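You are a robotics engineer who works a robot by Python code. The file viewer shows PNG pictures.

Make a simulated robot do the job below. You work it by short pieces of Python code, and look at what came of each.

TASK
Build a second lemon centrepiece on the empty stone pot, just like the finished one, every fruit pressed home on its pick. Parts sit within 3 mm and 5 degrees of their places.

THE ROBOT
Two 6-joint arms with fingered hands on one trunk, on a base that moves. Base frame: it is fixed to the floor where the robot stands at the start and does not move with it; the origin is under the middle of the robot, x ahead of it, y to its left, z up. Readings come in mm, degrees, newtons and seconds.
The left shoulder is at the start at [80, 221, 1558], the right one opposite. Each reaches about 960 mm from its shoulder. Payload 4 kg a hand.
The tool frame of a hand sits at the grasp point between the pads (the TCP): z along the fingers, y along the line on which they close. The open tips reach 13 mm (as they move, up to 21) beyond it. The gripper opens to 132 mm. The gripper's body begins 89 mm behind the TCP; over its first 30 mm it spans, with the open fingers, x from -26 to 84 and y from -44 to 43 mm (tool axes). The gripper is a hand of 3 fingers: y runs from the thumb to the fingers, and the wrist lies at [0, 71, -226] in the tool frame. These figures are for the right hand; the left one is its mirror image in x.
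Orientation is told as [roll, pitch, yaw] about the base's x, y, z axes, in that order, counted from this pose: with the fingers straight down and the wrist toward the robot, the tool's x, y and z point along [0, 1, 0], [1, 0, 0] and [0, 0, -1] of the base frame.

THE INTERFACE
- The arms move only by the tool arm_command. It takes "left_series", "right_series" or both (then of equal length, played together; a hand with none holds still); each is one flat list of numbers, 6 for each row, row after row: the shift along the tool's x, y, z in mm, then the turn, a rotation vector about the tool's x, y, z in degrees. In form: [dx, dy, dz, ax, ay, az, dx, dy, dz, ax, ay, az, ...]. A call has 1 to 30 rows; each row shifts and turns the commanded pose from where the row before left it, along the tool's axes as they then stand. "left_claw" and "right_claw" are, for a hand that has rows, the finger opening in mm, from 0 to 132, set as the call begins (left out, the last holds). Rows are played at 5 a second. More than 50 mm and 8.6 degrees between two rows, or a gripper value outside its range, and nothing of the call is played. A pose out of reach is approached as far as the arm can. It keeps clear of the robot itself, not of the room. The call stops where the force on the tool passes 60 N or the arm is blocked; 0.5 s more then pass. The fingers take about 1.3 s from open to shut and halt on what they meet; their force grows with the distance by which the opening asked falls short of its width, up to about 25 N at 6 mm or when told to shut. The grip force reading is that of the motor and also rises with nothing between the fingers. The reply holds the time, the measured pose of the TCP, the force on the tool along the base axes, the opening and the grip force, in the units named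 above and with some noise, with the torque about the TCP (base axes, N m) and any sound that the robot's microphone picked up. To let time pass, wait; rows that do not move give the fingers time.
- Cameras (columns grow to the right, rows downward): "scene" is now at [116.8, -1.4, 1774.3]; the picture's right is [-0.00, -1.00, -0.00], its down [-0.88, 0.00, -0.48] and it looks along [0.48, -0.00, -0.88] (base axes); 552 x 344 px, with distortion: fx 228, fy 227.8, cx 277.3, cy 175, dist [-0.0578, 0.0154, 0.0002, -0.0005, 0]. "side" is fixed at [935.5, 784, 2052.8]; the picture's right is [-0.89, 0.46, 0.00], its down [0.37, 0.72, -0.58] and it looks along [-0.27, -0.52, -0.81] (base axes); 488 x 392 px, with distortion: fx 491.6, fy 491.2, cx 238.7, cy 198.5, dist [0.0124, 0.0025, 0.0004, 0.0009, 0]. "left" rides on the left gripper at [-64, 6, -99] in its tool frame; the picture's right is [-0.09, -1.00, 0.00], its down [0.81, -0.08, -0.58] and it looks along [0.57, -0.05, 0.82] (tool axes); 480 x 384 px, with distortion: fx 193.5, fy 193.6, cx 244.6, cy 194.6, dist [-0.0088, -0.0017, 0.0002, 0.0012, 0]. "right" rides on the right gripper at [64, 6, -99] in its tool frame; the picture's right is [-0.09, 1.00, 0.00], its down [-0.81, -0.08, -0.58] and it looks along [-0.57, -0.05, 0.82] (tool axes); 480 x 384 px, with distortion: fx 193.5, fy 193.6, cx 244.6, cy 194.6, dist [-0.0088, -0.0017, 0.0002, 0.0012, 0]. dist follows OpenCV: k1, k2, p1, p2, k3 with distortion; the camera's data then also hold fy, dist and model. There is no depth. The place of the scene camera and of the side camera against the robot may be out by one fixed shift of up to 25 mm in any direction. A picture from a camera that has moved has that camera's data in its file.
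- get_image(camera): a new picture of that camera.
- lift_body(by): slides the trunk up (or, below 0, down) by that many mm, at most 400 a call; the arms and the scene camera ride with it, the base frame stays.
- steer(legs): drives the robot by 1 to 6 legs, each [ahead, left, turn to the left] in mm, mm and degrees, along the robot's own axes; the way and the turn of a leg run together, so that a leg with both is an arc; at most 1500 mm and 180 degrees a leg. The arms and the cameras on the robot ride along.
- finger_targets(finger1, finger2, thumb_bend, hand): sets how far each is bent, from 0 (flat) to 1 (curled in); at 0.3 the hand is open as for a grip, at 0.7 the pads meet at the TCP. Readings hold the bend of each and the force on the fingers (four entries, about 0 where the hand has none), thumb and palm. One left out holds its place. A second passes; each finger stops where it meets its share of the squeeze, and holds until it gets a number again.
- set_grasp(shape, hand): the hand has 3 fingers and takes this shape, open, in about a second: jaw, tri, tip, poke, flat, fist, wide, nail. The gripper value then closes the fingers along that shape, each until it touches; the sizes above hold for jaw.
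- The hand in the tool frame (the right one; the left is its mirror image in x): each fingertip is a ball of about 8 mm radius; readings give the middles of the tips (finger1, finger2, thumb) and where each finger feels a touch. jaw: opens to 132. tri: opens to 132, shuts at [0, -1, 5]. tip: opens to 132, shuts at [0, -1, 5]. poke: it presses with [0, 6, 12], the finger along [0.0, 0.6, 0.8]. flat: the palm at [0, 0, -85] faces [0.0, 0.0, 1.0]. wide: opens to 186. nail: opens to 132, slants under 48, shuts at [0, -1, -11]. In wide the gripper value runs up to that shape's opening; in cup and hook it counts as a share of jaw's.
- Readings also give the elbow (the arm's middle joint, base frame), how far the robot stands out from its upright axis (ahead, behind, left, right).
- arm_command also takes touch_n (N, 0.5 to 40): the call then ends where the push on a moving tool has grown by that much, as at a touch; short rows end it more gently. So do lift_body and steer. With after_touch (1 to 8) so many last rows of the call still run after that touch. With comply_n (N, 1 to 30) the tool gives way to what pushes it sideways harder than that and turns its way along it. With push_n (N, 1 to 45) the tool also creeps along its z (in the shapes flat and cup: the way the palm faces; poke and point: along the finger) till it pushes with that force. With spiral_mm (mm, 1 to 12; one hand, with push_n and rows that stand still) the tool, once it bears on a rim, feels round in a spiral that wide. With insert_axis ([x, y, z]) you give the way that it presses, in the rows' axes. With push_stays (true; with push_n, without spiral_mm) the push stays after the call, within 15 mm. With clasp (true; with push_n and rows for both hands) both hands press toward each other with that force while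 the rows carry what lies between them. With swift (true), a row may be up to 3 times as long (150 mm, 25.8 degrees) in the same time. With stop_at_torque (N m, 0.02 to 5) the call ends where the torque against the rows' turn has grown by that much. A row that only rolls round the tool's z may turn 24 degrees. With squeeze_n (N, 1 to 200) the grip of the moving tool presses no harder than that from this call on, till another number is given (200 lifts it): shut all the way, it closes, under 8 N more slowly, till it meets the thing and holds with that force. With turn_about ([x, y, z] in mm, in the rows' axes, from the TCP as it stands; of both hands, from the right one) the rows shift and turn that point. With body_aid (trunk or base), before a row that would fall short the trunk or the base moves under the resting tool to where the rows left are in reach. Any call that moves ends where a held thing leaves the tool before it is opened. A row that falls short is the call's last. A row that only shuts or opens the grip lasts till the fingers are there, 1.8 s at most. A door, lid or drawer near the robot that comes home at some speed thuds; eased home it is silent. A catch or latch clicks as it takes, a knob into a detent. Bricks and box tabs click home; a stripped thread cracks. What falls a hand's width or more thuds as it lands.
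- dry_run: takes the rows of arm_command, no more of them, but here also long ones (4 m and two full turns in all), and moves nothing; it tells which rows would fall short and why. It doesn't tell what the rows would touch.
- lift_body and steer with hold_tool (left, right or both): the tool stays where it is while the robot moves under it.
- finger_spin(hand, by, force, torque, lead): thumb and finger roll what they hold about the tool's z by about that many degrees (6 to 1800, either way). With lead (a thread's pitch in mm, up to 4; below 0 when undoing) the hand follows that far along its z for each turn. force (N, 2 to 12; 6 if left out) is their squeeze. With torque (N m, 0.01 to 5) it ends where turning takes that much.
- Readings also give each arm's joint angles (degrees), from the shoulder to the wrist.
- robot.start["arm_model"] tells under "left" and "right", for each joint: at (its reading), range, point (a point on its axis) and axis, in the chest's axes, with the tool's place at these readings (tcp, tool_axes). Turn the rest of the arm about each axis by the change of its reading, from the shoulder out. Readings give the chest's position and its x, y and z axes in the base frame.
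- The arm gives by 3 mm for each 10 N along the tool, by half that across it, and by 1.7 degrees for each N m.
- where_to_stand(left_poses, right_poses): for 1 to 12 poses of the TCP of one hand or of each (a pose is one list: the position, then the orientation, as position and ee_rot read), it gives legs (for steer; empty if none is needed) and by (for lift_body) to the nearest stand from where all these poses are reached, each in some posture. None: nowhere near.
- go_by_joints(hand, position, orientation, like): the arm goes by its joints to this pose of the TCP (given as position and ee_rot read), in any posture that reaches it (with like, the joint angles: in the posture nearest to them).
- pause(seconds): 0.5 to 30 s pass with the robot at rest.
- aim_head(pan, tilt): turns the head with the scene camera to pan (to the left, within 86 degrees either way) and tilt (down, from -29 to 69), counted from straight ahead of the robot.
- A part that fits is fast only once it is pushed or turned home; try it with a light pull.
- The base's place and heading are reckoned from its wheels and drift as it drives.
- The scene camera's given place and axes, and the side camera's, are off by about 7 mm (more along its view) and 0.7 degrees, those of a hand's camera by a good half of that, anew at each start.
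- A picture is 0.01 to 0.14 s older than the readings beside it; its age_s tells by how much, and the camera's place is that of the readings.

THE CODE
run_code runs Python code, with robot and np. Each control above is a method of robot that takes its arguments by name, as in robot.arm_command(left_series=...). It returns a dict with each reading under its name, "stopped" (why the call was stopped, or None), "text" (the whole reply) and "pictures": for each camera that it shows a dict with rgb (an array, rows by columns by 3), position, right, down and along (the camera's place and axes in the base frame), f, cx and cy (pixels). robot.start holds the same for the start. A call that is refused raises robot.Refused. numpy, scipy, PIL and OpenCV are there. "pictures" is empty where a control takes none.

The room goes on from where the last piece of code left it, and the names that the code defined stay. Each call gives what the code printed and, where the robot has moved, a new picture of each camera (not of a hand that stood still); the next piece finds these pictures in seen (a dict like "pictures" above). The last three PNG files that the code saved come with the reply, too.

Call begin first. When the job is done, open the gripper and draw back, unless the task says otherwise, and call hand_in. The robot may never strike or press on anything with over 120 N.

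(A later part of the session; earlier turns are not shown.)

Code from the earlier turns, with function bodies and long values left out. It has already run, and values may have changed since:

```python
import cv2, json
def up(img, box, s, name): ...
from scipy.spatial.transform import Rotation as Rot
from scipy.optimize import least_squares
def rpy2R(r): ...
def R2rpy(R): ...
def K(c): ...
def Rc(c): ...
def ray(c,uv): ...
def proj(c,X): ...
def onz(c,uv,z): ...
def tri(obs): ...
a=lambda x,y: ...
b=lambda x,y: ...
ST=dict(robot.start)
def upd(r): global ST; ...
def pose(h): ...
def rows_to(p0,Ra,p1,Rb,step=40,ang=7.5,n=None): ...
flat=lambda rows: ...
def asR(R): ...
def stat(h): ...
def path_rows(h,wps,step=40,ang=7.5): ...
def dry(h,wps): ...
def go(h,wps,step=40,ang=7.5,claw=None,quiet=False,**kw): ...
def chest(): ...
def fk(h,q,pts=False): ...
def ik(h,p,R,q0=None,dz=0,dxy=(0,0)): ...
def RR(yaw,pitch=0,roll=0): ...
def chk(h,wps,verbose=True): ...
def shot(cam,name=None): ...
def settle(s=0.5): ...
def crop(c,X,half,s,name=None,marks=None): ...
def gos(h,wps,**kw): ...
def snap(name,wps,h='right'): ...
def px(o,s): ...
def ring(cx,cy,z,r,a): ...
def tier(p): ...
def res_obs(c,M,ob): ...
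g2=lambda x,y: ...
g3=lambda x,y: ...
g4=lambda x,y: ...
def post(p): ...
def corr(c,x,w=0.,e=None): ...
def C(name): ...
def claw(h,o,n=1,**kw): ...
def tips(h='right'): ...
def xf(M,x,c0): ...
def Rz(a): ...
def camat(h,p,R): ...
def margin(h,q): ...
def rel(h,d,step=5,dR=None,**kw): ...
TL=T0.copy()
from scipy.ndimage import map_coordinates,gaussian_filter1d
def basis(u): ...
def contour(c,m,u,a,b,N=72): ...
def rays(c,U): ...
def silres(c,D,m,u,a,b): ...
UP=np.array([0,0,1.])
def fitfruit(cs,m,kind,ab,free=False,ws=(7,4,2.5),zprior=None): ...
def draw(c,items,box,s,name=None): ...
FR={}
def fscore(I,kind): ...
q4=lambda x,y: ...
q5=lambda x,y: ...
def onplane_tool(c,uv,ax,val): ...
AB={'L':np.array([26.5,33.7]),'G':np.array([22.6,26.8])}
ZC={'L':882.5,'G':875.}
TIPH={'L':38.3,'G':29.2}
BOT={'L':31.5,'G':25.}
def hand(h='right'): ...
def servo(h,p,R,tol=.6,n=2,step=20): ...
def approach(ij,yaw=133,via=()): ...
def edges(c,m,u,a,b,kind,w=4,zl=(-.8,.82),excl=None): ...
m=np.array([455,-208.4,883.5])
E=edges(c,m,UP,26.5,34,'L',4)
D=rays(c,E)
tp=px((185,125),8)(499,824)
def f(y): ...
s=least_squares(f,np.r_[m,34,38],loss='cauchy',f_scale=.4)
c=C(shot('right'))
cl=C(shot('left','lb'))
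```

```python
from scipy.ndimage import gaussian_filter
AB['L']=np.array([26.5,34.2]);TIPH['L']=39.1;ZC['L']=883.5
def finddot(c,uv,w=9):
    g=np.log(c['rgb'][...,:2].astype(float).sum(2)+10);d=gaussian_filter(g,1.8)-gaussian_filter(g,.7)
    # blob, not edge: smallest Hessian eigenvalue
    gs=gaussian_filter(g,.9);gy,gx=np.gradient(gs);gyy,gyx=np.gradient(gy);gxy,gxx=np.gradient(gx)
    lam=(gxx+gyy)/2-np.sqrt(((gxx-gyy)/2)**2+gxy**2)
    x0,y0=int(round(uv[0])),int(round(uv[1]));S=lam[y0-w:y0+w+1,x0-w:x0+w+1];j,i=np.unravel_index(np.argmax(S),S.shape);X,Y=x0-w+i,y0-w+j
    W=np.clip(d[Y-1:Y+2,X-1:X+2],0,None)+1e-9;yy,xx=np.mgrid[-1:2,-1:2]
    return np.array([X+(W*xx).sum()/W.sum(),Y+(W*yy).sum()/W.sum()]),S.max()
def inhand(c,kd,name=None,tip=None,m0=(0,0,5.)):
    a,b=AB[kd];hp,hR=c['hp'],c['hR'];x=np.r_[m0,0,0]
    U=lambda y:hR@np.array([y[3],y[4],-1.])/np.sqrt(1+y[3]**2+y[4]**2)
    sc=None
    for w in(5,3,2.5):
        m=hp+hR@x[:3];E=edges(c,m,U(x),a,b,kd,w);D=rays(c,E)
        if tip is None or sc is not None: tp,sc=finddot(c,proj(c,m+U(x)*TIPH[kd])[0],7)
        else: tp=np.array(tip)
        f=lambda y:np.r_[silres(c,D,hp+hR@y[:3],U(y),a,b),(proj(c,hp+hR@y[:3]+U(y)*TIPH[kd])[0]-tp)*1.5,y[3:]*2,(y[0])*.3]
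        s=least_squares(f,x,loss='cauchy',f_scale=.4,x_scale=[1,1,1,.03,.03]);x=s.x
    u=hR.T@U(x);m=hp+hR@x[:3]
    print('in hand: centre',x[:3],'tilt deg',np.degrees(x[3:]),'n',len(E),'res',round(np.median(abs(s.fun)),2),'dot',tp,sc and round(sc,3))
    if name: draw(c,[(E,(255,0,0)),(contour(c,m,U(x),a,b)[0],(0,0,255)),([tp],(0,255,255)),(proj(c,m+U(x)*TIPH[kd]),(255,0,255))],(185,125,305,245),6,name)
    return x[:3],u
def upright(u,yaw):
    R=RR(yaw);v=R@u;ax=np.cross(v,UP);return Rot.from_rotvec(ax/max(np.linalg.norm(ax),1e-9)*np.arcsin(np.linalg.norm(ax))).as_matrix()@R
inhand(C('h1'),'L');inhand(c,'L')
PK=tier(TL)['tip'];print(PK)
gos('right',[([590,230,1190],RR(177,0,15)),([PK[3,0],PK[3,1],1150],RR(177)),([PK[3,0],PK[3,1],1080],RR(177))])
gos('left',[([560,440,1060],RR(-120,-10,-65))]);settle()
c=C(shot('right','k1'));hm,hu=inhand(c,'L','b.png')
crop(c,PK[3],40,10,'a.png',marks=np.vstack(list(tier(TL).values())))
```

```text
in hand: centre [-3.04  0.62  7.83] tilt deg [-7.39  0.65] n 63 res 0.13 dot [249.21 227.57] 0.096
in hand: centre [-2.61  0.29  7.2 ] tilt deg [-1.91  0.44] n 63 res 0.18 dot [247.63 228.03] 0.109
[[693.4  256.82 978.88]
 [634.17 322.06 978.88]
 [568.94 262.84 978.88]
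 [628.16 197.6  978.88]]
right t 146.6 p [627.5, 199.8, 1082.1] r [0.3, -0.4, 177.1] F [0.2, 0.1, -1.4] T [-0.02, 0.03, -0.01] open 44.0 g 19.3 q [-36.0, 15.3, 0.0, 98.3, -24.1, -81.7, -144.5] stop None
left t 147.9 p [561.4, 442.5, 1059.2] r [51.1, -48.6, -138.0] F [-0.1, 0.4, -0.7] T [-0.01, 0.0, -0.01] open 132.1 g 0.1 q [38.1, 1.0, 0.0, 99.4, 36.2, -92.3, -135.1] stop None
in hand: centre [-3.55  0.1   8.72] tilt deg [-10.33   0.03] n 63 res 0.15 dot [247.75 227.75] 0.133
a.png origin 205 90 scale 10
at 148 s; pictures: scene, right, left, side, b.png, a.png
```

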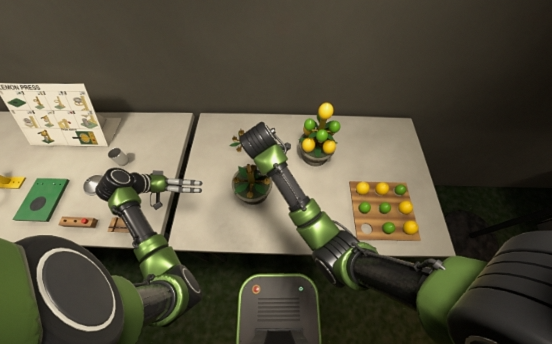

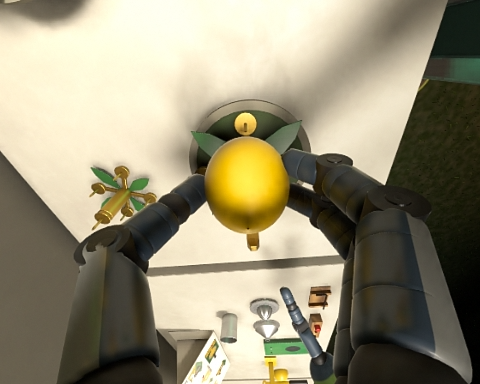

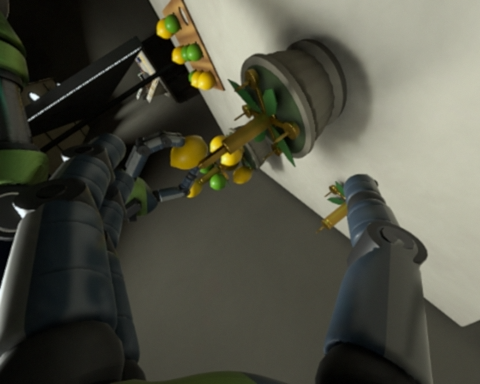

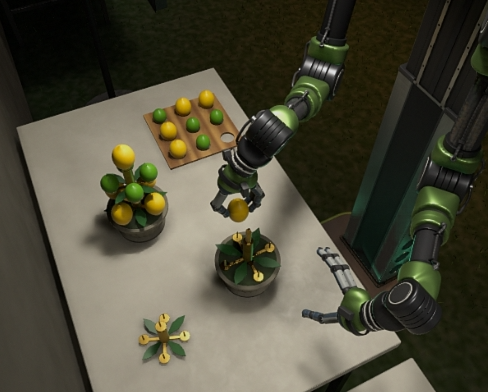

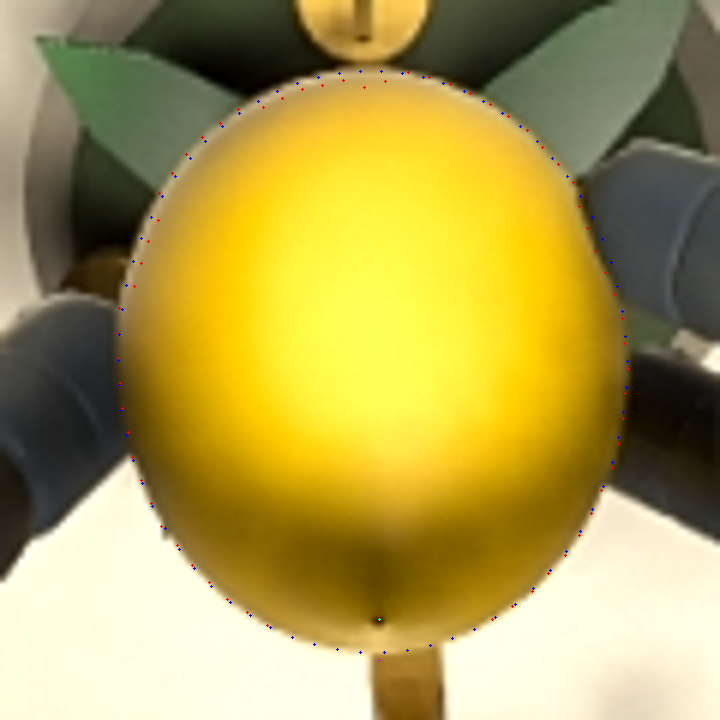

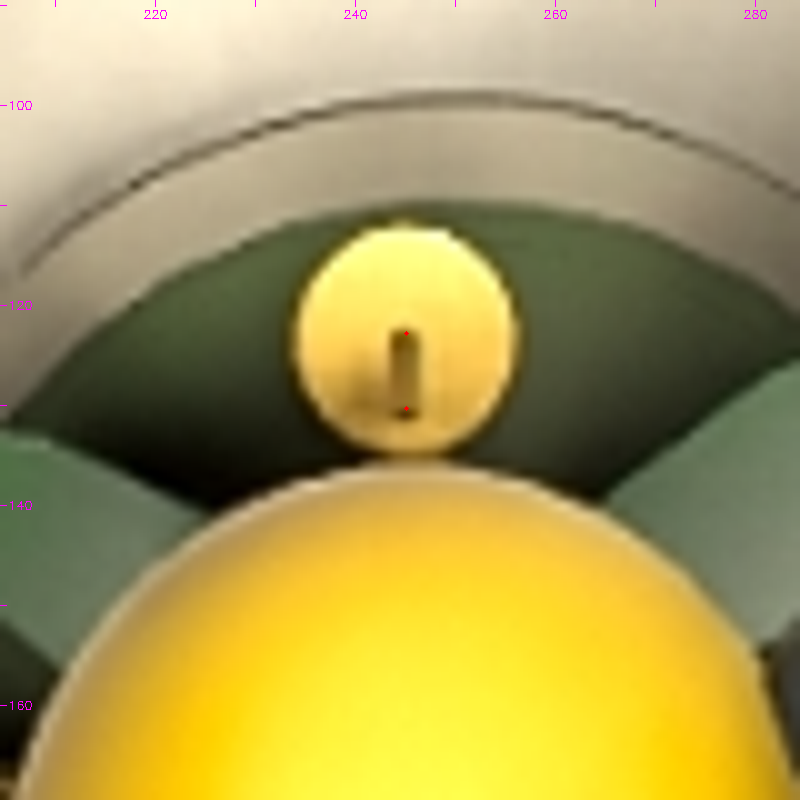

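```python
EX=np.zeros((384,480),bool);EX[152:208,268:]=1;EX[168:204,:222]=1
rob=lambda r,s=.3:np.sign(r)*s*np.sqrt(np.log1p((r/s)**2))
def inhand(c,kd,name=None,tip=None,m0=(0,0,5.),excl=EX):
    a,b=AB[kd];hp,hR=c['hp'],c['hR'];x=np.r_[m0,0,0]
    U=lambda y:hR@np.array([y[3],y[4],-1.])/np.sqrt(1+y[3]**2+y[4]**2)
    sc=None
    if tip is None: tp,sc=finddot(c,proj(c,hp+hR@x[:3]+U(x)*TIPH[kd])[0],8)
    else: tp=np.array(tip)
    for w in(5,3,2.5):
        m=hp+hR@x[:3];E=edges(c,m,U(x),a,b,kd,w,excl=excl);D=rays(c,E)
        f=lambda y:np.r_[rob(silres(c,D,hp+hR@y[:3],U(y),a,b)),(proj(c,hp+hR@y[:3]+U(y)*TIPH[kd])[0]-tp)*2,y[3:]*5,(y[0]+.4)*1.,(y[2]-m0[2])*.5]
        s=least_squares(f,x,x_scale=[1,1,1,.03,.03]);x=s.x
    u=hR.T@U(x);m=hp+hR@x[:3]
    print('in hand: centre',x[:3],'tilt deg',np.degrees(x[3:]),'hole',x[:3]-u*BOT[kd],'n',len(E),'res',round(np.median(abs(s.fun)),2),'dot',tp,sc and round(sc,3))
    if name: draw(c,[(E,(255,0,0)),(contour(c,m,U(x),a,b)[0],(0,0,255)),([tp],(0,255,255)),(proj(c,m+U(x)*TIPH[kd]),(255,0,255))],(185,125,305,245),6,name)
    return x[:3],u
inhand(C('pre'),'L');inhand(C('h1'),'L');hm,hu=inhand(C('k1'),'L','b.png')
c=C('k1');print(onz(c,px((205,90),10)(405,340),TL[7]),PK[3],c['hp'])
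```

```text
in hand: centre [-0.63  0.25  4.45] tilt deg [0.15 0.34] hole [-0.71  0.07 35.95] n 49 res 0.03 dot [246.81 227.19] 0.07
in hand: centre [-1.21  1.26  4.87] tilt deg [-0.09  0.37] hole [-1.17  1.05 36.37] n 50 res 0.17 dot [249.21 227.57] 0.096
in hand: centre [-1.14  0.35  5.03] tilt deg [-0.5  0.7] hole [-0.87 -0.03 36.53] n 48 res 0.21 dot [247.75 227.75] 0.133
[628.4  198.27 950.2 ] [628.16 197.6  978.88] [ 628.01  199.55 1081.8 ]
at 148 s; pictures: b.png
```

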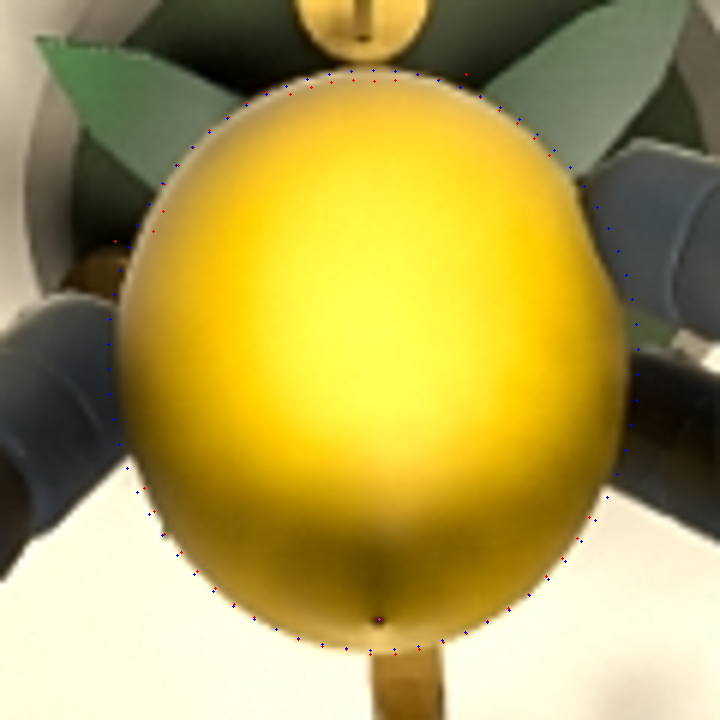

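```python
hole=hm-hu*BOT['L'];Rw=upright(hu,177);pk=np.array([628.3,198.0,978.9])
c=servo('right',pk+[0,0,9]-Rw@hole,Rw,tol=.4,n=3,step=10);print('hole at',c['hp']+c['hR']@hole)
cl=C(shot('left','lk'));crop(cl,pk,40,10,'a.png')
r=rel('right',[0,0,-24],step=2,touch_n=3);c=C(shot('right'));print('hole at',c['hp']+c['hR']@hole);inhand(c,'L')
```

```text
hole at [629.21 199.17 986.76]
a.png origin 194 84 scale 10
right t 155.5 p [629.4, 197.1, 1001.0] r [-0.4, -0.6, 177.1] F [0.4, -1.2, -1.3] T [-0.03, 0.02, 0.01] open 43.2 g 20.2 q [-35.4, 12.8, 0.0, 87.9, -24.6, -69.4, -139.1] stop None
hole at [629.21 198.12 963.96]
in hand: centre [-1.22  1.07  4.73] tilt deg [-1.26 -2.34] hole [-0.53  2.35 36.2 ] n 47 res 0.22 dot [244.93 229.29] 0.096
at 156 s; pictures: scene, right, side, a.png
```

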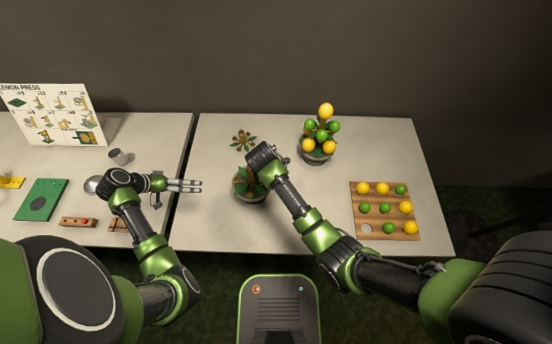

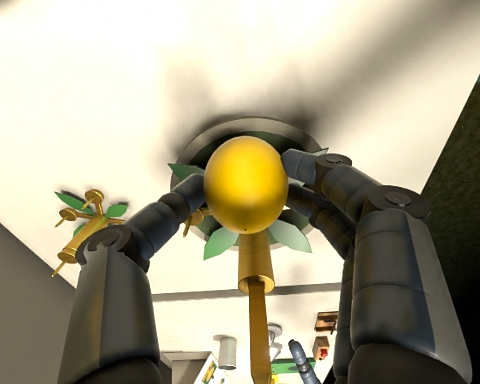

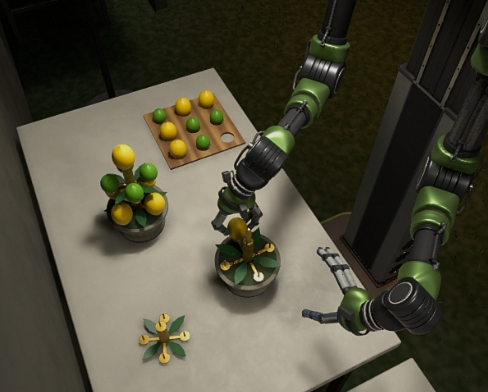

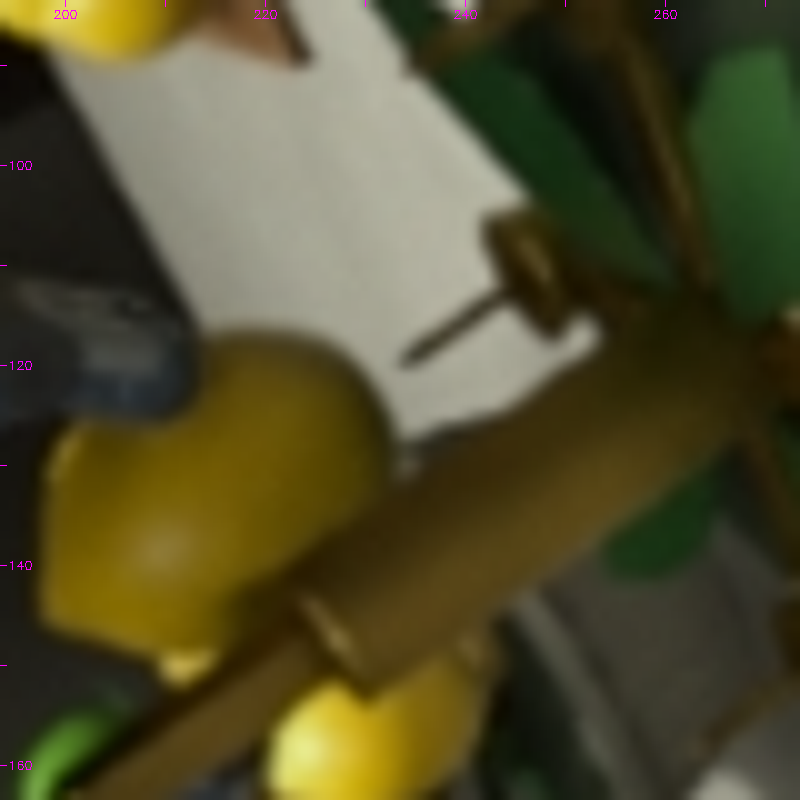

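```python
def snd(r):
    for k in r:
        if 'sound' in k or 'hear' in k: print('  SOUND',k,r[k])
r=rel('right',[-1.7,0,0]);c=C(shot('right'));inhand(c,'L')
r=rel('right',[0,0,-16],step=1,touch_n=5);snd(r);c=C(shot('right'));hm2,hu2=inhand(c,'L');print('centre at',c['hp']+c['hR']@hm2);tips()
print(r['text'][-700:])
```

```text
right t 156.1 p [627.0, 196.7, 999.3] r [-0.5, -0.5, 177.1] F [0.4, -0.1, -0.4] T [-0.01, 0.01, 0.02] open 43.2 g 19.6 q [-35.5, 12.5, 0.0, 88.2, -24.6, -69.5, -139.0] stop None
in hand: centre [-1.27  1.09  4.6 ] tilt deg [-0.44 -2.26] hole [-1.02  2.33 36.07] n 47 res 0.29 dot [244.99 228.7 ] 0.125
right t 159.8 p [627.9, 197.7, 988.2] r [-0.3, -0.7, 177.0] F [-0.3, -3.6, -0.2] T [-0.01, -0.07, 0.04] open 43.3 g 19.7 q [-35.5, 12.7, 0.0, 86.2, -25.0, -67.9, -138.3] stop stopped in row 16 (right hand): the force on the tool changed by as much as was asked; the commanded pose now lies on the row's line, as far along as the tool got
  SOUND heard snap
in hand: centre [-0.76  2.01  4.83] tilt deg [-0.6  -2.75] hole [-0.43  3.52 36.29] n 45 res 0.25 dot [246.19 227.57] 0.113
centre at [625.66 197.99 983.49]
  tips [[11.3, 28.3, 3.8], [-11.9, 29.2, 5.2], [0.7, -30.0, 4.2]] ff [10.1, 9.7, 0.1, 0.0, 18.9, 0.1]
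.0, 4.2]]
right_touch: [[9.0, 24.0, 5.2], [-8.2, 24.1, 5.1], [0.1, -24.2, 4.0]]
right_joint angles: [-35.5, 12.7, 0.0, 86.2, -25.0, -67.9, -138.3]
right_elbow: [276.0, -2.4, 1203.0]
right joints allow a turn about the tool's z of: [90.0, -20.0]
trunk travel left (down, up): [-811.0, 29.0]
robot x, y, heading: [102.9, 149.7, -0.2]
stands out: [597.0, 290.0, 527.0, 320.0]
chest position: [103.6, 151.5, 1557.8]
chest axes: [[1.0, 0.0004, -0.0019], [-0.0004, 1.0, -0.0007], [0.0019, 0.0007, 1.0]]
head pan, tilt: [-0.1, 61.2]
heard: snap
stopped in row 16 (right hand): the force on the tool changed by as much as was asked; the commanded pose now lies on the row's line, as far along as the tool got
at 160 s; pictures: scene, right, side
```

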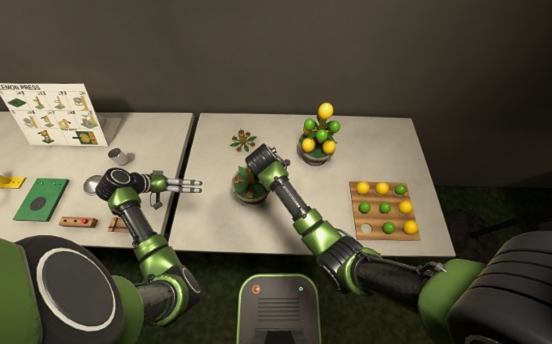

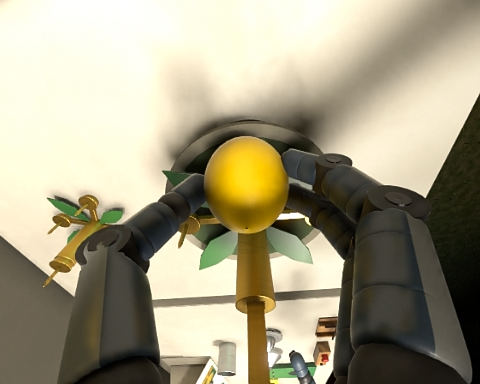

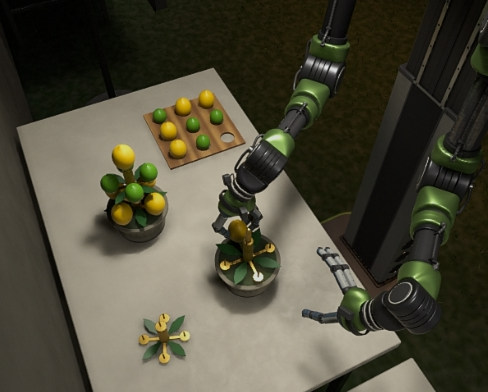

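```python
def fr(kd):
    c=C(shot('right'));m,u=inhand(c,kd);print('   world centre',c['hp']+c['hR']@m,'tilt',np.degrees((c['hR']@u)[:2]));return c['hp']+c['hR']@m
r=upd(robot.arm_command(right_series=[0.]*6*8,push_n=12));stat('right');snd(r);print(ST.get('right_mean force'));fr('L')
for dz in(3,1.5,1.5):
    r=rel('right',[0,0,dz],quiet=True);snd(r);settle();print(ST['right_position'],ST.get('right_mean force'),ST['right_contact_force']);fr('L')
```

```text
right t 161.5 p [627.2, 197.3, 987.2] r [-0.3, -0.5, 177.0] F [0.2, -5.8, 10.4] T [-0.04, -0.01, 0.02] open 43.2 g 19.7 q [-35.5, 12.8, 0.0, 85.7, -25.1, -67.5, -138.0] stop None
[-0.14, -5.88, 9.21]
in hand: centre [-0.43 -0.76  4.44] tilt deg [-0.71  1.26] hole [-0.04 -1.45 35.93] n 47 res 0.23 dot [246.04 227.83] 0.142
   world centre [628.22 196.95 983.01] tilt [-0.74  0.39]
[627.1, 197.3, 987.4] [-0.15, -5.27, 5.86] [0.7, -5.1, 5.4]
in hand: centre [-0.51 -0.64  4.41] tilt deg [-0.3   1.08] hole [-0.34 -1.24 35.91] n 49 res 0.21 dot [246.01 227.56] 0.134
   world centre [628.   197.   983.26] tilt [-0.5  -0.11]
[626.9, 197.4, 987.7] [0.66, -5.31, 4.11] [0.6, -5.0, 3.5]
in hand: centre [-0.38 -0.77  4.43] tilt deg [-0.54  1.37] hole [-0.09 -1.53 35.92] n 48 res 0.22 dot [246.15 227.57] 0.116
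   world centre [628.13 196.85 982.82] tilt [-0.72  0.16]
[627.3, 197.4, 989.2] [0.98, -4.5, 0.49] [1.1, -4.7, -0.6]
in hand: centre [-0.57  2.13  4.5 ] tilt deg [-0.38 -2.85] hole [-0.36  3.7  35.96] n 45 res 0.23 dot [246.24 227.54] 0.106
   world centre [625.33 197.23 983.75] tilt [ 3.51 -0.11]
at 164 s; pictures: scene, side
```

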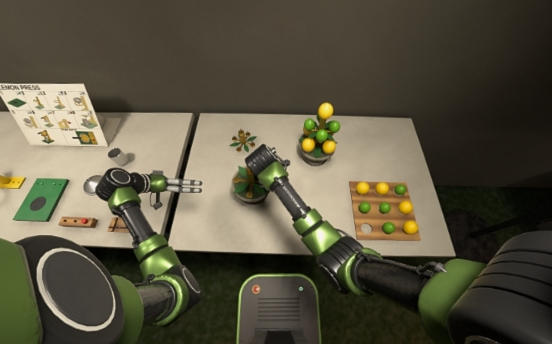

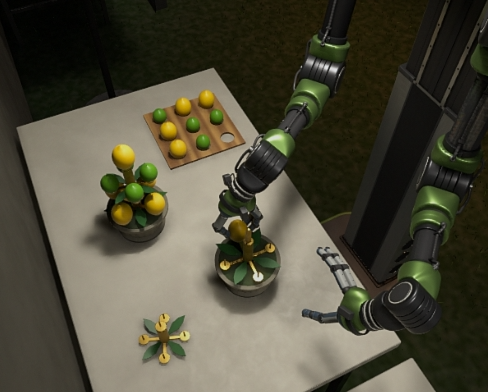

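```python
def inhand(c,kd,name=None,tip=None,m0=(0,0,5.),excl=EX,quiet=False):
    a,b=AB[kd];hp,hR=c['hp'],c['hR'];x=np.r_[m0,0,0,.97]
    U=lambda y:hR@np.array([y[3],y[4],-1.])/np.sqrt(1+y[3]**2+y[4]**2)
    sc=None
    if tip is None: tp,sc=finddot(c,proj(c,hp+hR@x[:3]+U(x)*TIPH[kd])[0],8)
    else: tp=np.array(tip)
    def sil(D,y):
        Ai=np.linalg.inv(basis(U(y))*[a,a,b])@hR@np.diag([1,1/y[5],1])@hR.T;o=Ai@(c['position']-hp-hR@y[:3]);d=D@Ai.T;d/=np.linalg.norm(d,axis=1)[:,None]
        return (np.linalg.norm(np.cross(d,o),axis=1)-1)*a
    for w in(5,3.5,3):
        m=hp+hR@x[:3];E=edges(c,m,U(x),a,b,kd,w,excl=excl);D=rays(c,E)
        f=lambda y:np.r_[rob(sil(D,y),.5),(proj(c,hp+hR@y[:3]+U(y)*TIPH[kd])[0]-tp)*2,y[3:5]*5,(y[0]+.4)*1.,(y[2]-m0[2])*.5,(y[5]-.97)*5]
        s=least_squares(f,x,x_scale=[1,1,1,.03,.03,.03]);x=s.x
    u=hR.T@U(x);m=hp+hR@x[:3]
    if not quiet: print('in hand: centre',x[:3],'tilt deg',np.degrees(x[3:5]),'sq',round(x[5],3),'hole',x[:3]-u*BOT[kd],'n',len(E),'res',round(np.median(abs(s.fun)),2),'dot',tp,sc and round(sc,3))
    if name: draw(c,[(E,(255,0,0)),(contour(c,m,U(x),a,b)[0],(0,0,255)),([tp],(0,255,255)),(proj(c,m+U(x)*TIPH[kd]),(255,0,255))],(185,125,305,245),6,name)
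    return x[:3],u
for k in('pre','h1','k1'): inhand(C(k),'L')
fr('L')
r=rel('right',[0,1.,1.5],quiet=True);snd(r);settle();print(ST['right_position'],ST.get('right_mean force'));fr('L')
r=upd(robot.arm_command(right_series=[0.]*6*6,push_n=5));stat('right');snd(r);fr('L')
claw('right',66,3);stat('right');fr('L')
rel('right',[0,0,70],step=15);settle()
c=C(shot('right','a1'));crop(c,[631,240,980],110,5,'a.png',marks=np.vstack(list(tier(TL).values())+[[PK[3,0],PK[3,1],1022.3]]))
cl=C(shot('left','la1'));crop(cl,pk,40,10,'b.png')
```

```text
in hand: centre [-0.63  0.25  4.46] tilt deg [0.14 0.34] sq 1.0 hole [-0.71  0.06 35.96] n 49 res 0.04 dot [246.81 227.19] 0.07
in hand: centre [-0.85  0.88  4.12] tilt deg [0.47 1.01] sq 0.954 hole [-1.11  0.33 35.61] n 50 res 0.05 dot [249.21 227.57] 0.096
in hand: centre [-0.71  0.3   4.31] tilt deg [-0.11  0.85] sq 0.957 hole [-0.65 -0.17 35.81] n 48 res 0.07 dot [247.75 227.75] 0.133
in hand: centre [-0.55  0.59  4.36] tilt deg [-0.14 -0.57] sq 0.931 hole [-0.47  0.91 35.86] n 49 res 0.17 dot [246.24 227.55] 0.11
   world centre [626.87 197.13 983.88] tilt [ 1.23 -0.22]
[627.7, 197.6, 989.1] [1.72, -4.88, -1.91]
in hand: centre [-0.62  0.56  4.51] tilt deg [ 0.22 -0.6 ] sq 0.937 hole [-0.74  0.89 36.01] n 50 res 0.21 dot [246.1  227.04] 0.117
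   world centre [627.2  197.45 984.29] tilt [ 1.28 -0.55]
right t 166.5 p [628.0, 197.6, 988.7] r [-0.3, -0.6, 176.9] F [0.5, -7.9, 4.1] T [-0.05, -0.12, -0.04] open 43.2 g 19.9 q [-35.7, 12.7, 0.0, 86.0, -25.3, -67.9, -137.9] stop None
in hand: centre [-0.69  0.68  4.48] tilt deg [-0.11 -0.72] sq 0.935 hole [-0.63  1.08 35.98] n 49 res 0.17 dot [246.25 227.55] 0.109
   world centre [627.37 197.59 983.95] tilt [ 1.3  -0.29]
right t 169.3 p [628.3, 196.4, 988.1] r [-0.2, -0.6, 176.9] F [0.2, 0.7, 0.4] T [0.02, -0.02, -0.01] open 64.4 g 0.0 q [-35.6, 12.6, 0.0, 86.3, -25.2, -68.1, -138.1] stop None
in hand: centre [-0.79  0.72  4.39] tilt deg [-6.04 -6.37] sq 0.965 hole [ 2.49  4.19 35.53] n 40 res 0.25 dot [238.97 233.8 ] 0.089
   world centre [627.63 196.88 984.01] tilt [7.21 5.33]
right t 170.8 p [626.3, 200.3, 1055.7] r [-0.7, -0.7, 177.4] F [0.2, -0.4, 0.7] T [0.0, -0.02, -0.01] open 64.5 g 0.0 q [-35.7, 14.0, 0.0, 95.7, -23.3, -77.6, -143.0] stop None
a.png origin 136 68 scale 5
b.png origin 195 83 scale 10
at 171 s; pictures: scene, right, side, a.png, b.png
```

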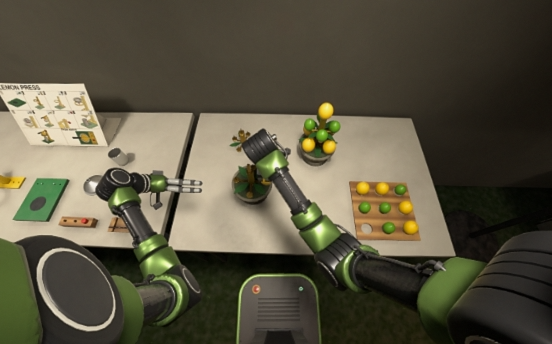

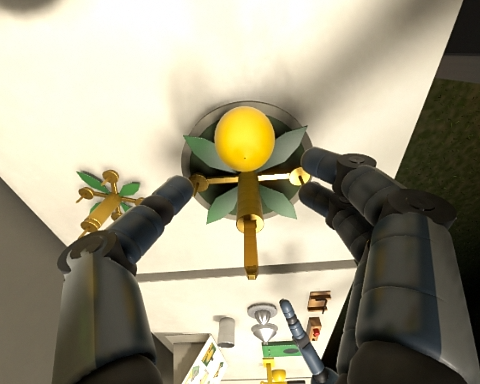

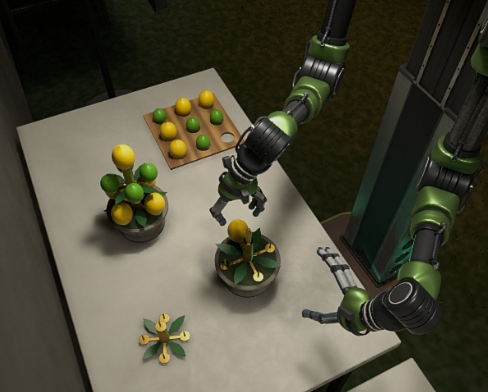

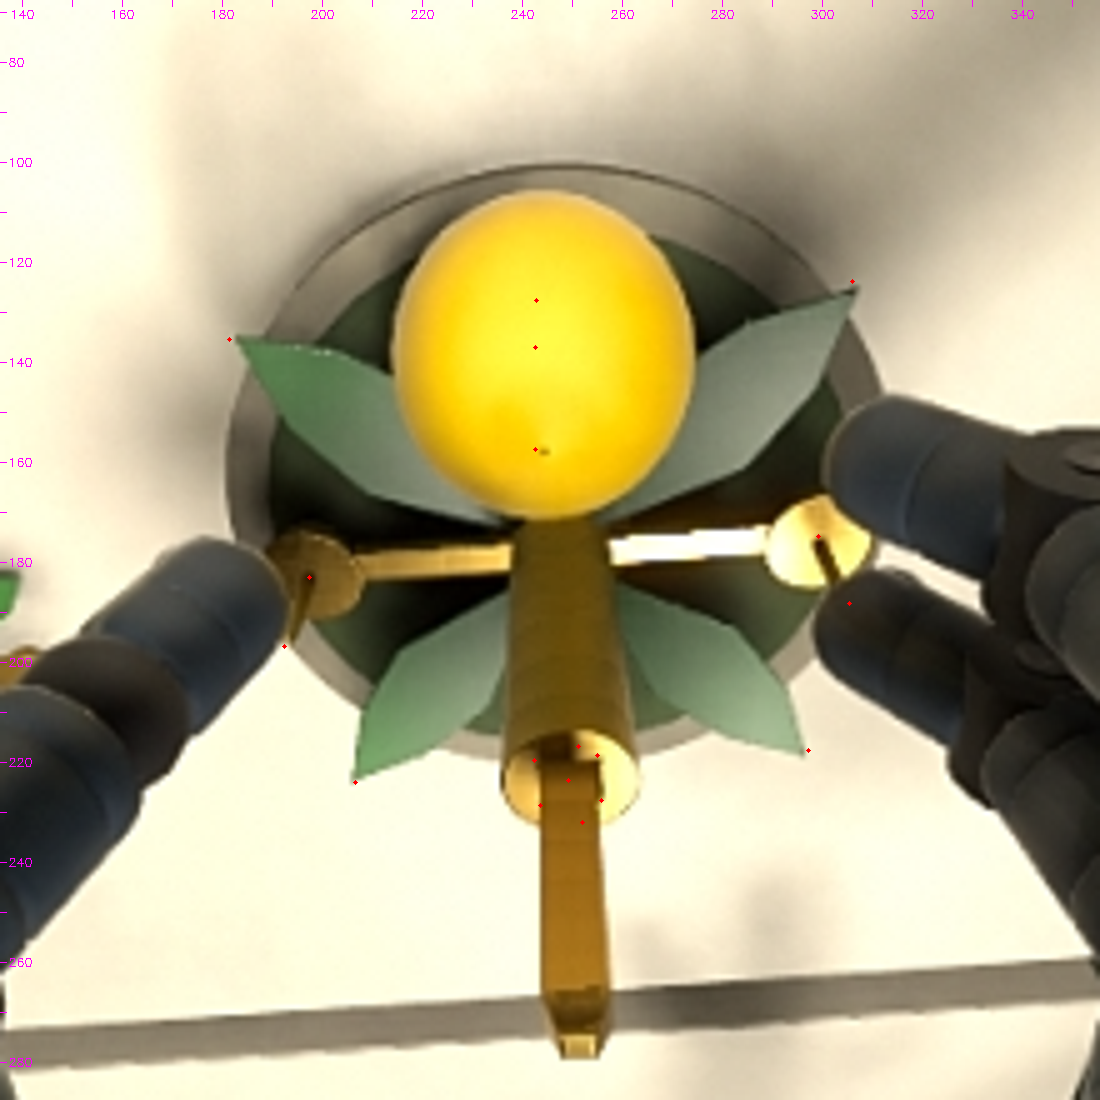

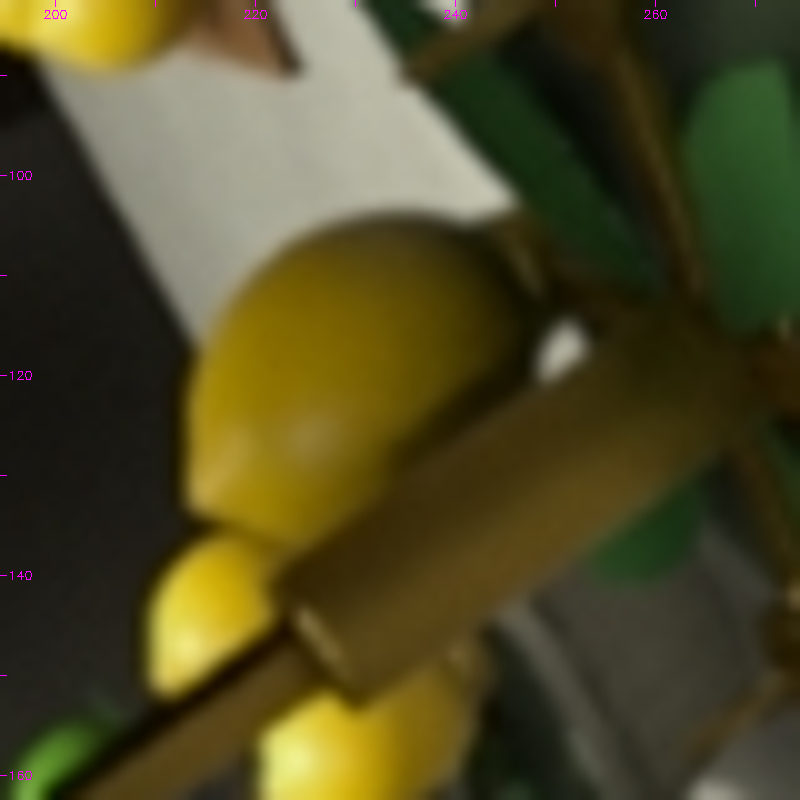

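```python
TL[2]=-3.7
def grab(ij,yaw=133,via=(),dz=6.):
    kd=FR[ij][0];m=np.r_[FR[ij][1][:2],ZC[kd]];R=RR(yaw)
    r=gos('right',list(via)+[(m+[0,0,85],R)],claw=2*AB[kd][0]+20,quiet=True)
    if r is None or r['stopped']: return False
    settle();c=C(shot('right','hov'))
    x,n,e,E=fitfruit([c],m,kd,AB[kd],ws=(4,3,2.5),zprior=ZC[kd]);print('fruit',x,n,round(e,2),'shift',x[:3]-m)
    if n[0]<25 or np.linalg.norm(x[:2]-m[:2])>4: print('bad fit');return False
    m=x[:3];c=servo('right',m+[0,0,45],R)
    r=rel('right',m+[0,0,dz]-c['hp'],step=6,touch_n=4,quiet=True)
    if r['stopped']: return False
    settle();c=C(shot('right','pre'));hm,hu=inhand(c,kd,m0=(0,0,dz),excl=None)
    if abs(hm[0]+.4)>1.3 or abs(hm[1]-.4)>1.3:
        rel('right',c['hR']@np.array([hm[0]+.4,hm[1]-.4,0]).clip(-3,3),quiet=True);settle();c=C(shot('right','pre'));hm,hu=inhand(c,kd,m0=(0,0,dz),excl=None)
    claw('right',0,3,squeeze_n=6);claw('right',0,5,squeeze_n=18)
    rel('right',[0,0,20],step=5,quiet=True);rel('right',[0,0,80],step=25,quiet=True);stat('right');tips()
    return ST['right_opening']>30
def findcircle(c,X,r,w=4,skip=None):
    X=np.array(X,float);t=np.arange(48)*2*np.pi/48;I=c['rgb'].astype(float)
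    for ww in(w,2.5,1.5):
        U=proj(c,X+r*np.c_[np.cos(t),np.sin(t),0*t]);U0=proj(c,X)[0];E=[]
        for u in U:
            if skip is not None and skip(u): continue
            n=(u-U0)/np.linalg.norm(u-U0);s_=np.arange(-ww-1,ww+1.01,.25);Q=u+np.outer(s_,n)
            V=np.stack([map_coordinates(I[...,k],[Q[:,1],Q[:,0]],order=1) for k in range(3)],1)
            g=np.linalg.norm(gaussian_filter1d(V,1.6,axis=0,order=1),axis=1)[4:-4];E.append(u+n*s_[4+np.argmax(g)])
        Pp=np.array([onz(c,e,X[2]) for e in E])
        s=least_squares(lambda y:np.r_[np.linalg.norm(Pp[:,:2]-y[:2],axis=1)-y[2],(y[2]-r)*2],[X[0],X[1],r],loss='cauchy',f_scale=.4);X[:2]=s.x[:2]
    return X,s.x[2],np.median(abs(s.fun)),np.array(E)
CUR={}
def hover(kd,disc,yaw,via,zh,rd=12.):
    r=gos('right',list(via)+[([disc[0],disc[1],zh],RR(yaw))],quiet=True,step=35,ang=6)
    if r is None or r['stopped']: return False
    settle();c=C(shot('right','hv'));stat('right');hm,hu=inhand(c,kd,'b.png',m0=(0,0,5.5))
    U,_=contour(c,c['hp']+c['hR']@hm,c['hR']@hu,AB[kd][0]+1,AB[kd][1]+1);poly=U.astype(np.float32)
    X,rr,e,E=findcircle(c,disc,rd,skip=lambda u:cv2.pointPolygonTest(poly,(float(u[0]),float(u[1])),True)>-1)
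    print('disc',X,'r',round(rr,2),'res',round(e,2),'shift',X-disc)
    u0=proj(c,X)[0].round().astype(int)
    draw(c,[(E,(255,0,0)),(proj(c,[X,X+[0,0,28.7]]),(0,0,255))],(u0[0]-30,u0[1]-30,u0[0]+30,u0[1]+30),10,'a.png')
    CUR.update(kd=kd,X=X,hm=hm,hu=hu,yaw=yaw);return True
ok=grab((2,0),via=[([620,190,1110],RR(170)),([560,0,1090],RR(145)),([580,-150,1020],RR(133))])
if ok: hover('L',tier(TL)['disc'][2],128,[([520,0,1060],RR(133)),([520,200,1085],RR(135))],1075)
```

```text
fruit [ 625.83 -213.89  883.42   26.49   34.2 ] [72] 0.48 shift [ 0.84 -0.67 -0.08]
in hand: centre [0.01 0.89 5.4 ] tilt deg [ 0.23 -0.4 ] sq 1.0 hole [-0.12  1.11 36.9 ] n 72 res 0.13 dot [246.95 224.56] 0.035
right t 187.2 p [626.4, -212.9, 990.6] r [0.1, 0.1, 132.8] F [0.2, -0.3, -0.9] T [0.01, -0.01, -0.02] open 44.6 g 17.4 q [12.9, 3.7, 0.0, 97.6, -23.1, -68.0, -143.4] stop None
  tips [[11.7, 29.4, 4.7], [-12.4, 30.2, 5.4], [0.2, -29.0, 3.3]] ff [7.6, 7.4, 0.1, 0.0, 15.3, 0.1]
right t 191.9 p [563.0, 261.9, 1073.8] r [-0.2, 0.1, 128.4] F [-0.8, 0.0, -0.9] T [0.02, 0.0, -0.03] open 43.5 g 18.2 q [-49.0, 22.3, 0.0, 86.6, -42.8, -110.9, -94.5] stop None
in hand: centre [-0.35  0.99  5.51] tilt deg [0.59 0.59] sq 0.965 hole [-0.67  0.67 37.  ] n 49 res 0.07 dot [248.71 224.49] 0.063
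disc [568.45 263.07 950.2 ] r 12.63 res 0.11 shift [-0.55 -0.78  0.  ]
at 192 s; pictures: scene, right, side, b.png, a.png
```

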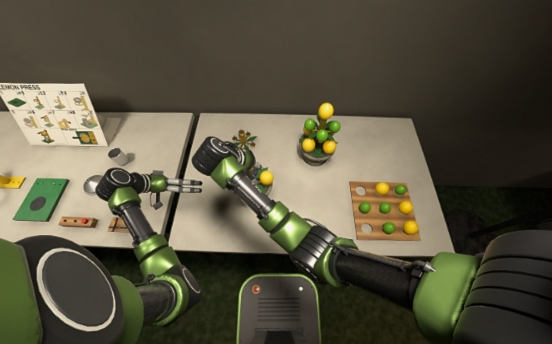

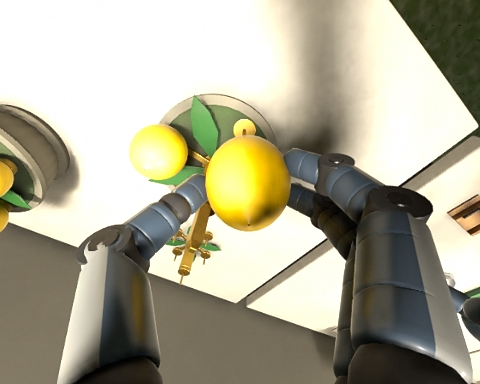

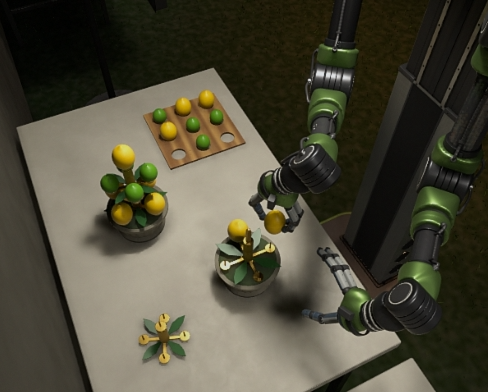

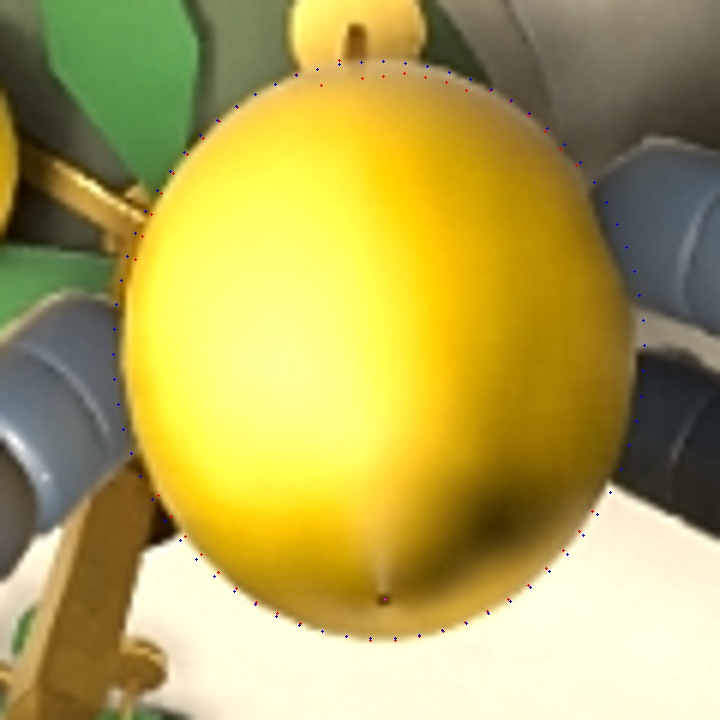

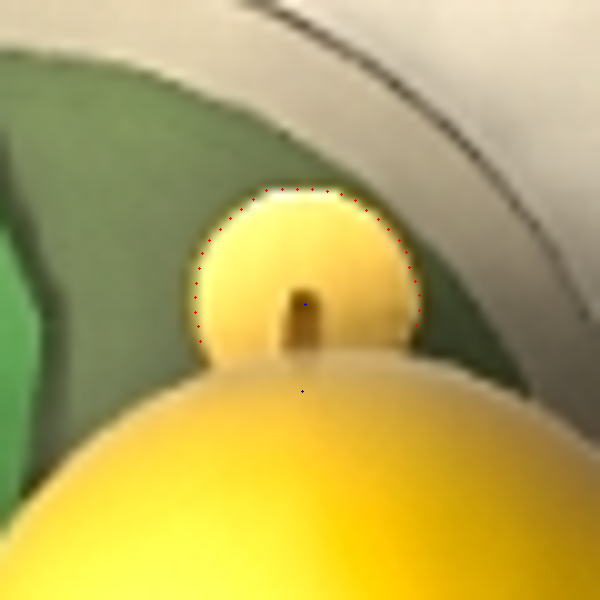

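```python
def state(kd):
    c=C(shot('right'));m,u=inhand(c,kd,m0=(0,0,CUR['hm'][2]),quiet=True);W=c['hp']+c['hR']@m
    print('   centre',W,'tilt',np.degrees((c['hR']@u)[:2]),'inhand',m,np.degrees(u[:2]),'F',ST['right_contact_force']);return W,c['hR']@u
def insert(PL=28.7,push=10):
    kd,X,hm,hu=CUR['kd'],CUR['X'],CUR['hm'],CUR['hu'];hole=hm-hu*BOT[kd];Rw=upright(hu,CUR['yaw']);pk=X+[0,0,PL]
    c=C(shot('right'));p=pk-Rw@hole
    c=servo('right',[p[0],p[1],c['hp'][2]-15],Rw,n=1,step=10)
    r=rel('right',p+[0,0,10]-c['hp'],step=5,touch_n=4,quiet=True)
    if r['stopped']: return False
    settle();c=servo('right',p+[0,0,8],Rw,tol=.7,n=3,step=10);print('hole - tip',c['hp']+c['hR']@hole-pk)
    r=rel('right',[0,0,-20],step=2,touch_n=3,quiet=True);snd(r);W,u=state(kd)
    if r['stopped']: return False
    d=np.clip(X-W,-1.5,1.5)*.7
    r=rel('right',[d[0],d[1],-(W[2]-BOT[kd]-X[2])-2],step=1,touch_n=6,quiet=True);snd(r);state(kd)
    r=upd(robot.arm_command(right_series=[0.]*6*7,push_n=push));snd(r);print('push',ST.get('right_mean force'),r['stopped']);W,u=state(kd)
    print('centre over disc',W-X);return True
def release(op,up=75):
    F=np.array(ST['right_contact_force']);rel('right',[F[0]*.15,F[1]*.15,max(0,F[2])*.3],quiet=True)
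    r=claw('right',op,3);snd(r);c=C(shot('right'));p=c['hp'];R=c['hR']
    for z in(15,35):
        c=C(shot('right'));r=rel('right',p+[0,0,z]-c['hp'],step=5,touch_n=3,quiet=True);snd(r)
        if r['stopped']: return False
    c=C(shot('right'));r=rel('right',p+[0,0,up]-c['hp'],step=15,quiet=True);stat('right');return True
insert()
```

```text
hole - tip [-0.73  0.04  8.37]
   centre [ 568.83  263.49 1000.41] tilt [-0.87 -1.22] inhand [-0.08  0.97  4.94] [1.71 0.36] F [0.5, -0.5, -1.1]
right t 206.3 p [569.7, 263.6, 989.4] r [0.2, -0.3, 127.8] F [-0.2, -0.4, -0.6] T [-0.1, -0.08, -0.04] open 43.7 g 17.9 q [-48.3, 21.8, 0.0, 73.2, -39.6, -100.5, -85.2] stop stopped in row 20 (right hand): the force on the tool changed by as much as was asked; the commanded pose now lies on the row's line, as far along as the tool got
  SOUND heard snap
   centre [569.59 264.08 983.5 ] tilt [6.36 3.77] inhand [-0.75  0.55  5.39] [-7.11 -0.57] F [-0.2, -0.4, -0.6]
push [1.02, -0.02, 7.4] None
   centre [569.27 264.52 982.48] tilt [-0.61 -0.32] inhand [-0.26  0.65  4.75] [0.55 0.51] F [1.0, 0.2, 8.1]
centre over disc [ 0.82  1.45 32.28]
at 208 s; pictures: scene, right, side
```

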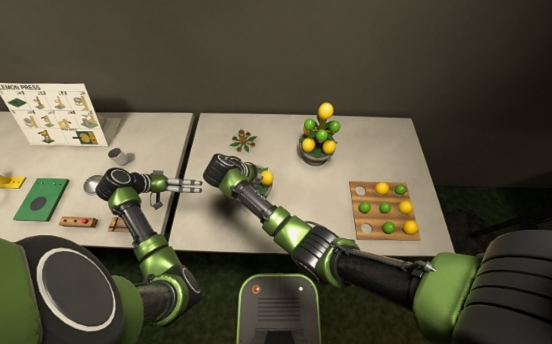

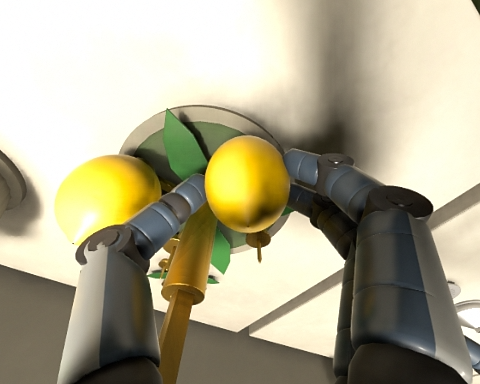

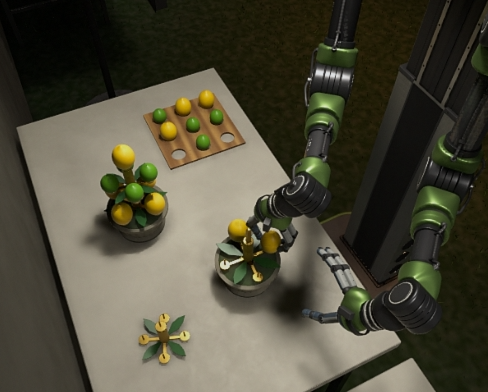

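```python
if release(63,70):
    ok=grab((2,1),via=[([530,220,1085],RR(140,-5)),([540,0,1070],RR(135)),([590,-230,1020],RR(130))],yaw=128)
    D=tier(TL)['disc'][0]
    if ok: hover('L',D,130,[([580,-120,1080],RR(135)),([600,100,1125],RR(150)),([690,190,1115],RR(145)),([D[0],D[1]-10,1100],RR(135))],1080,rd=12.6)
```

```text
right t 214.0 p [568.9, 263.6, 1060.6] r [0.3, -0.6, 127.9] F [-0.4, 0.1, 0.1] T [0.0, 0.0, 0.0] open 62.6 g 0.1 q [-48.3, 22.5, 0.0, 84.0, -41.4, -109.2, -92.9] stop None
fruit [ 621.68 -298.42  883.5    26.08   34.2 ] [72] 0.15 shift [ 0.52 -0.08 -0.  ]
in hand: centre [-1.04 -1.38  5.79] tilt deg [0.3  0.03] sq 0.996 hole [-1.21 -1.39 37.29] n 71 res 0.12 dot [242.89 225.88] 0.037
in hand: centre [-0.6   0.52  5.68] tilt deg [ 0.09 -0.05] sq 0.998 hole [-0.66  0.55 37.18] n 72 res 0.12 dot [246.82 225.3 ] 0.041
right t 231.2 p [622.1, -300.5, 989.0] r [-0.1, -0.2, 127.7] F [0.1, 0.5, -0.6] T [0.02, 0.02, 0.0] open 44.7 g 17.8 q [23.8, 8.0, 0.0, 92.2, -19.5, -65.1, -148.8] stop None
  tips [[12.3, 30.4, 4.8], [-12.1, 30.2, 4.9], [-0.3, -29.0, 2.3]] ff [7.5, 7.8, 0.1, 0.1, 15.6, 0.1]
right t 236.6 p [693.6, 257.2, 1079.0] r [0.0, 0.1, 130.1] F [0.3, -0.7, -0.2] T [0.04, 0.0, 0.0] open 44.4 g 17.8 q [-39.5, 37.2, 0.0, 63.1, -40.7, -97.3, -97.1] stop None
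in hand: centre [-0.81  0.59  4.77] tilt deg [0.16 0.45] sq 0.955 hole [-0.9   0.35 36.27] n 50 res 0.04 dot [247.78 226.91] 0.044
disc [693.17 254.45 950.2 ] r 12.53 res 0.19 shift [-0.17 -1.37  0.  ]
at 237 s; pictures: scene, right, side, b.png, a.png
```

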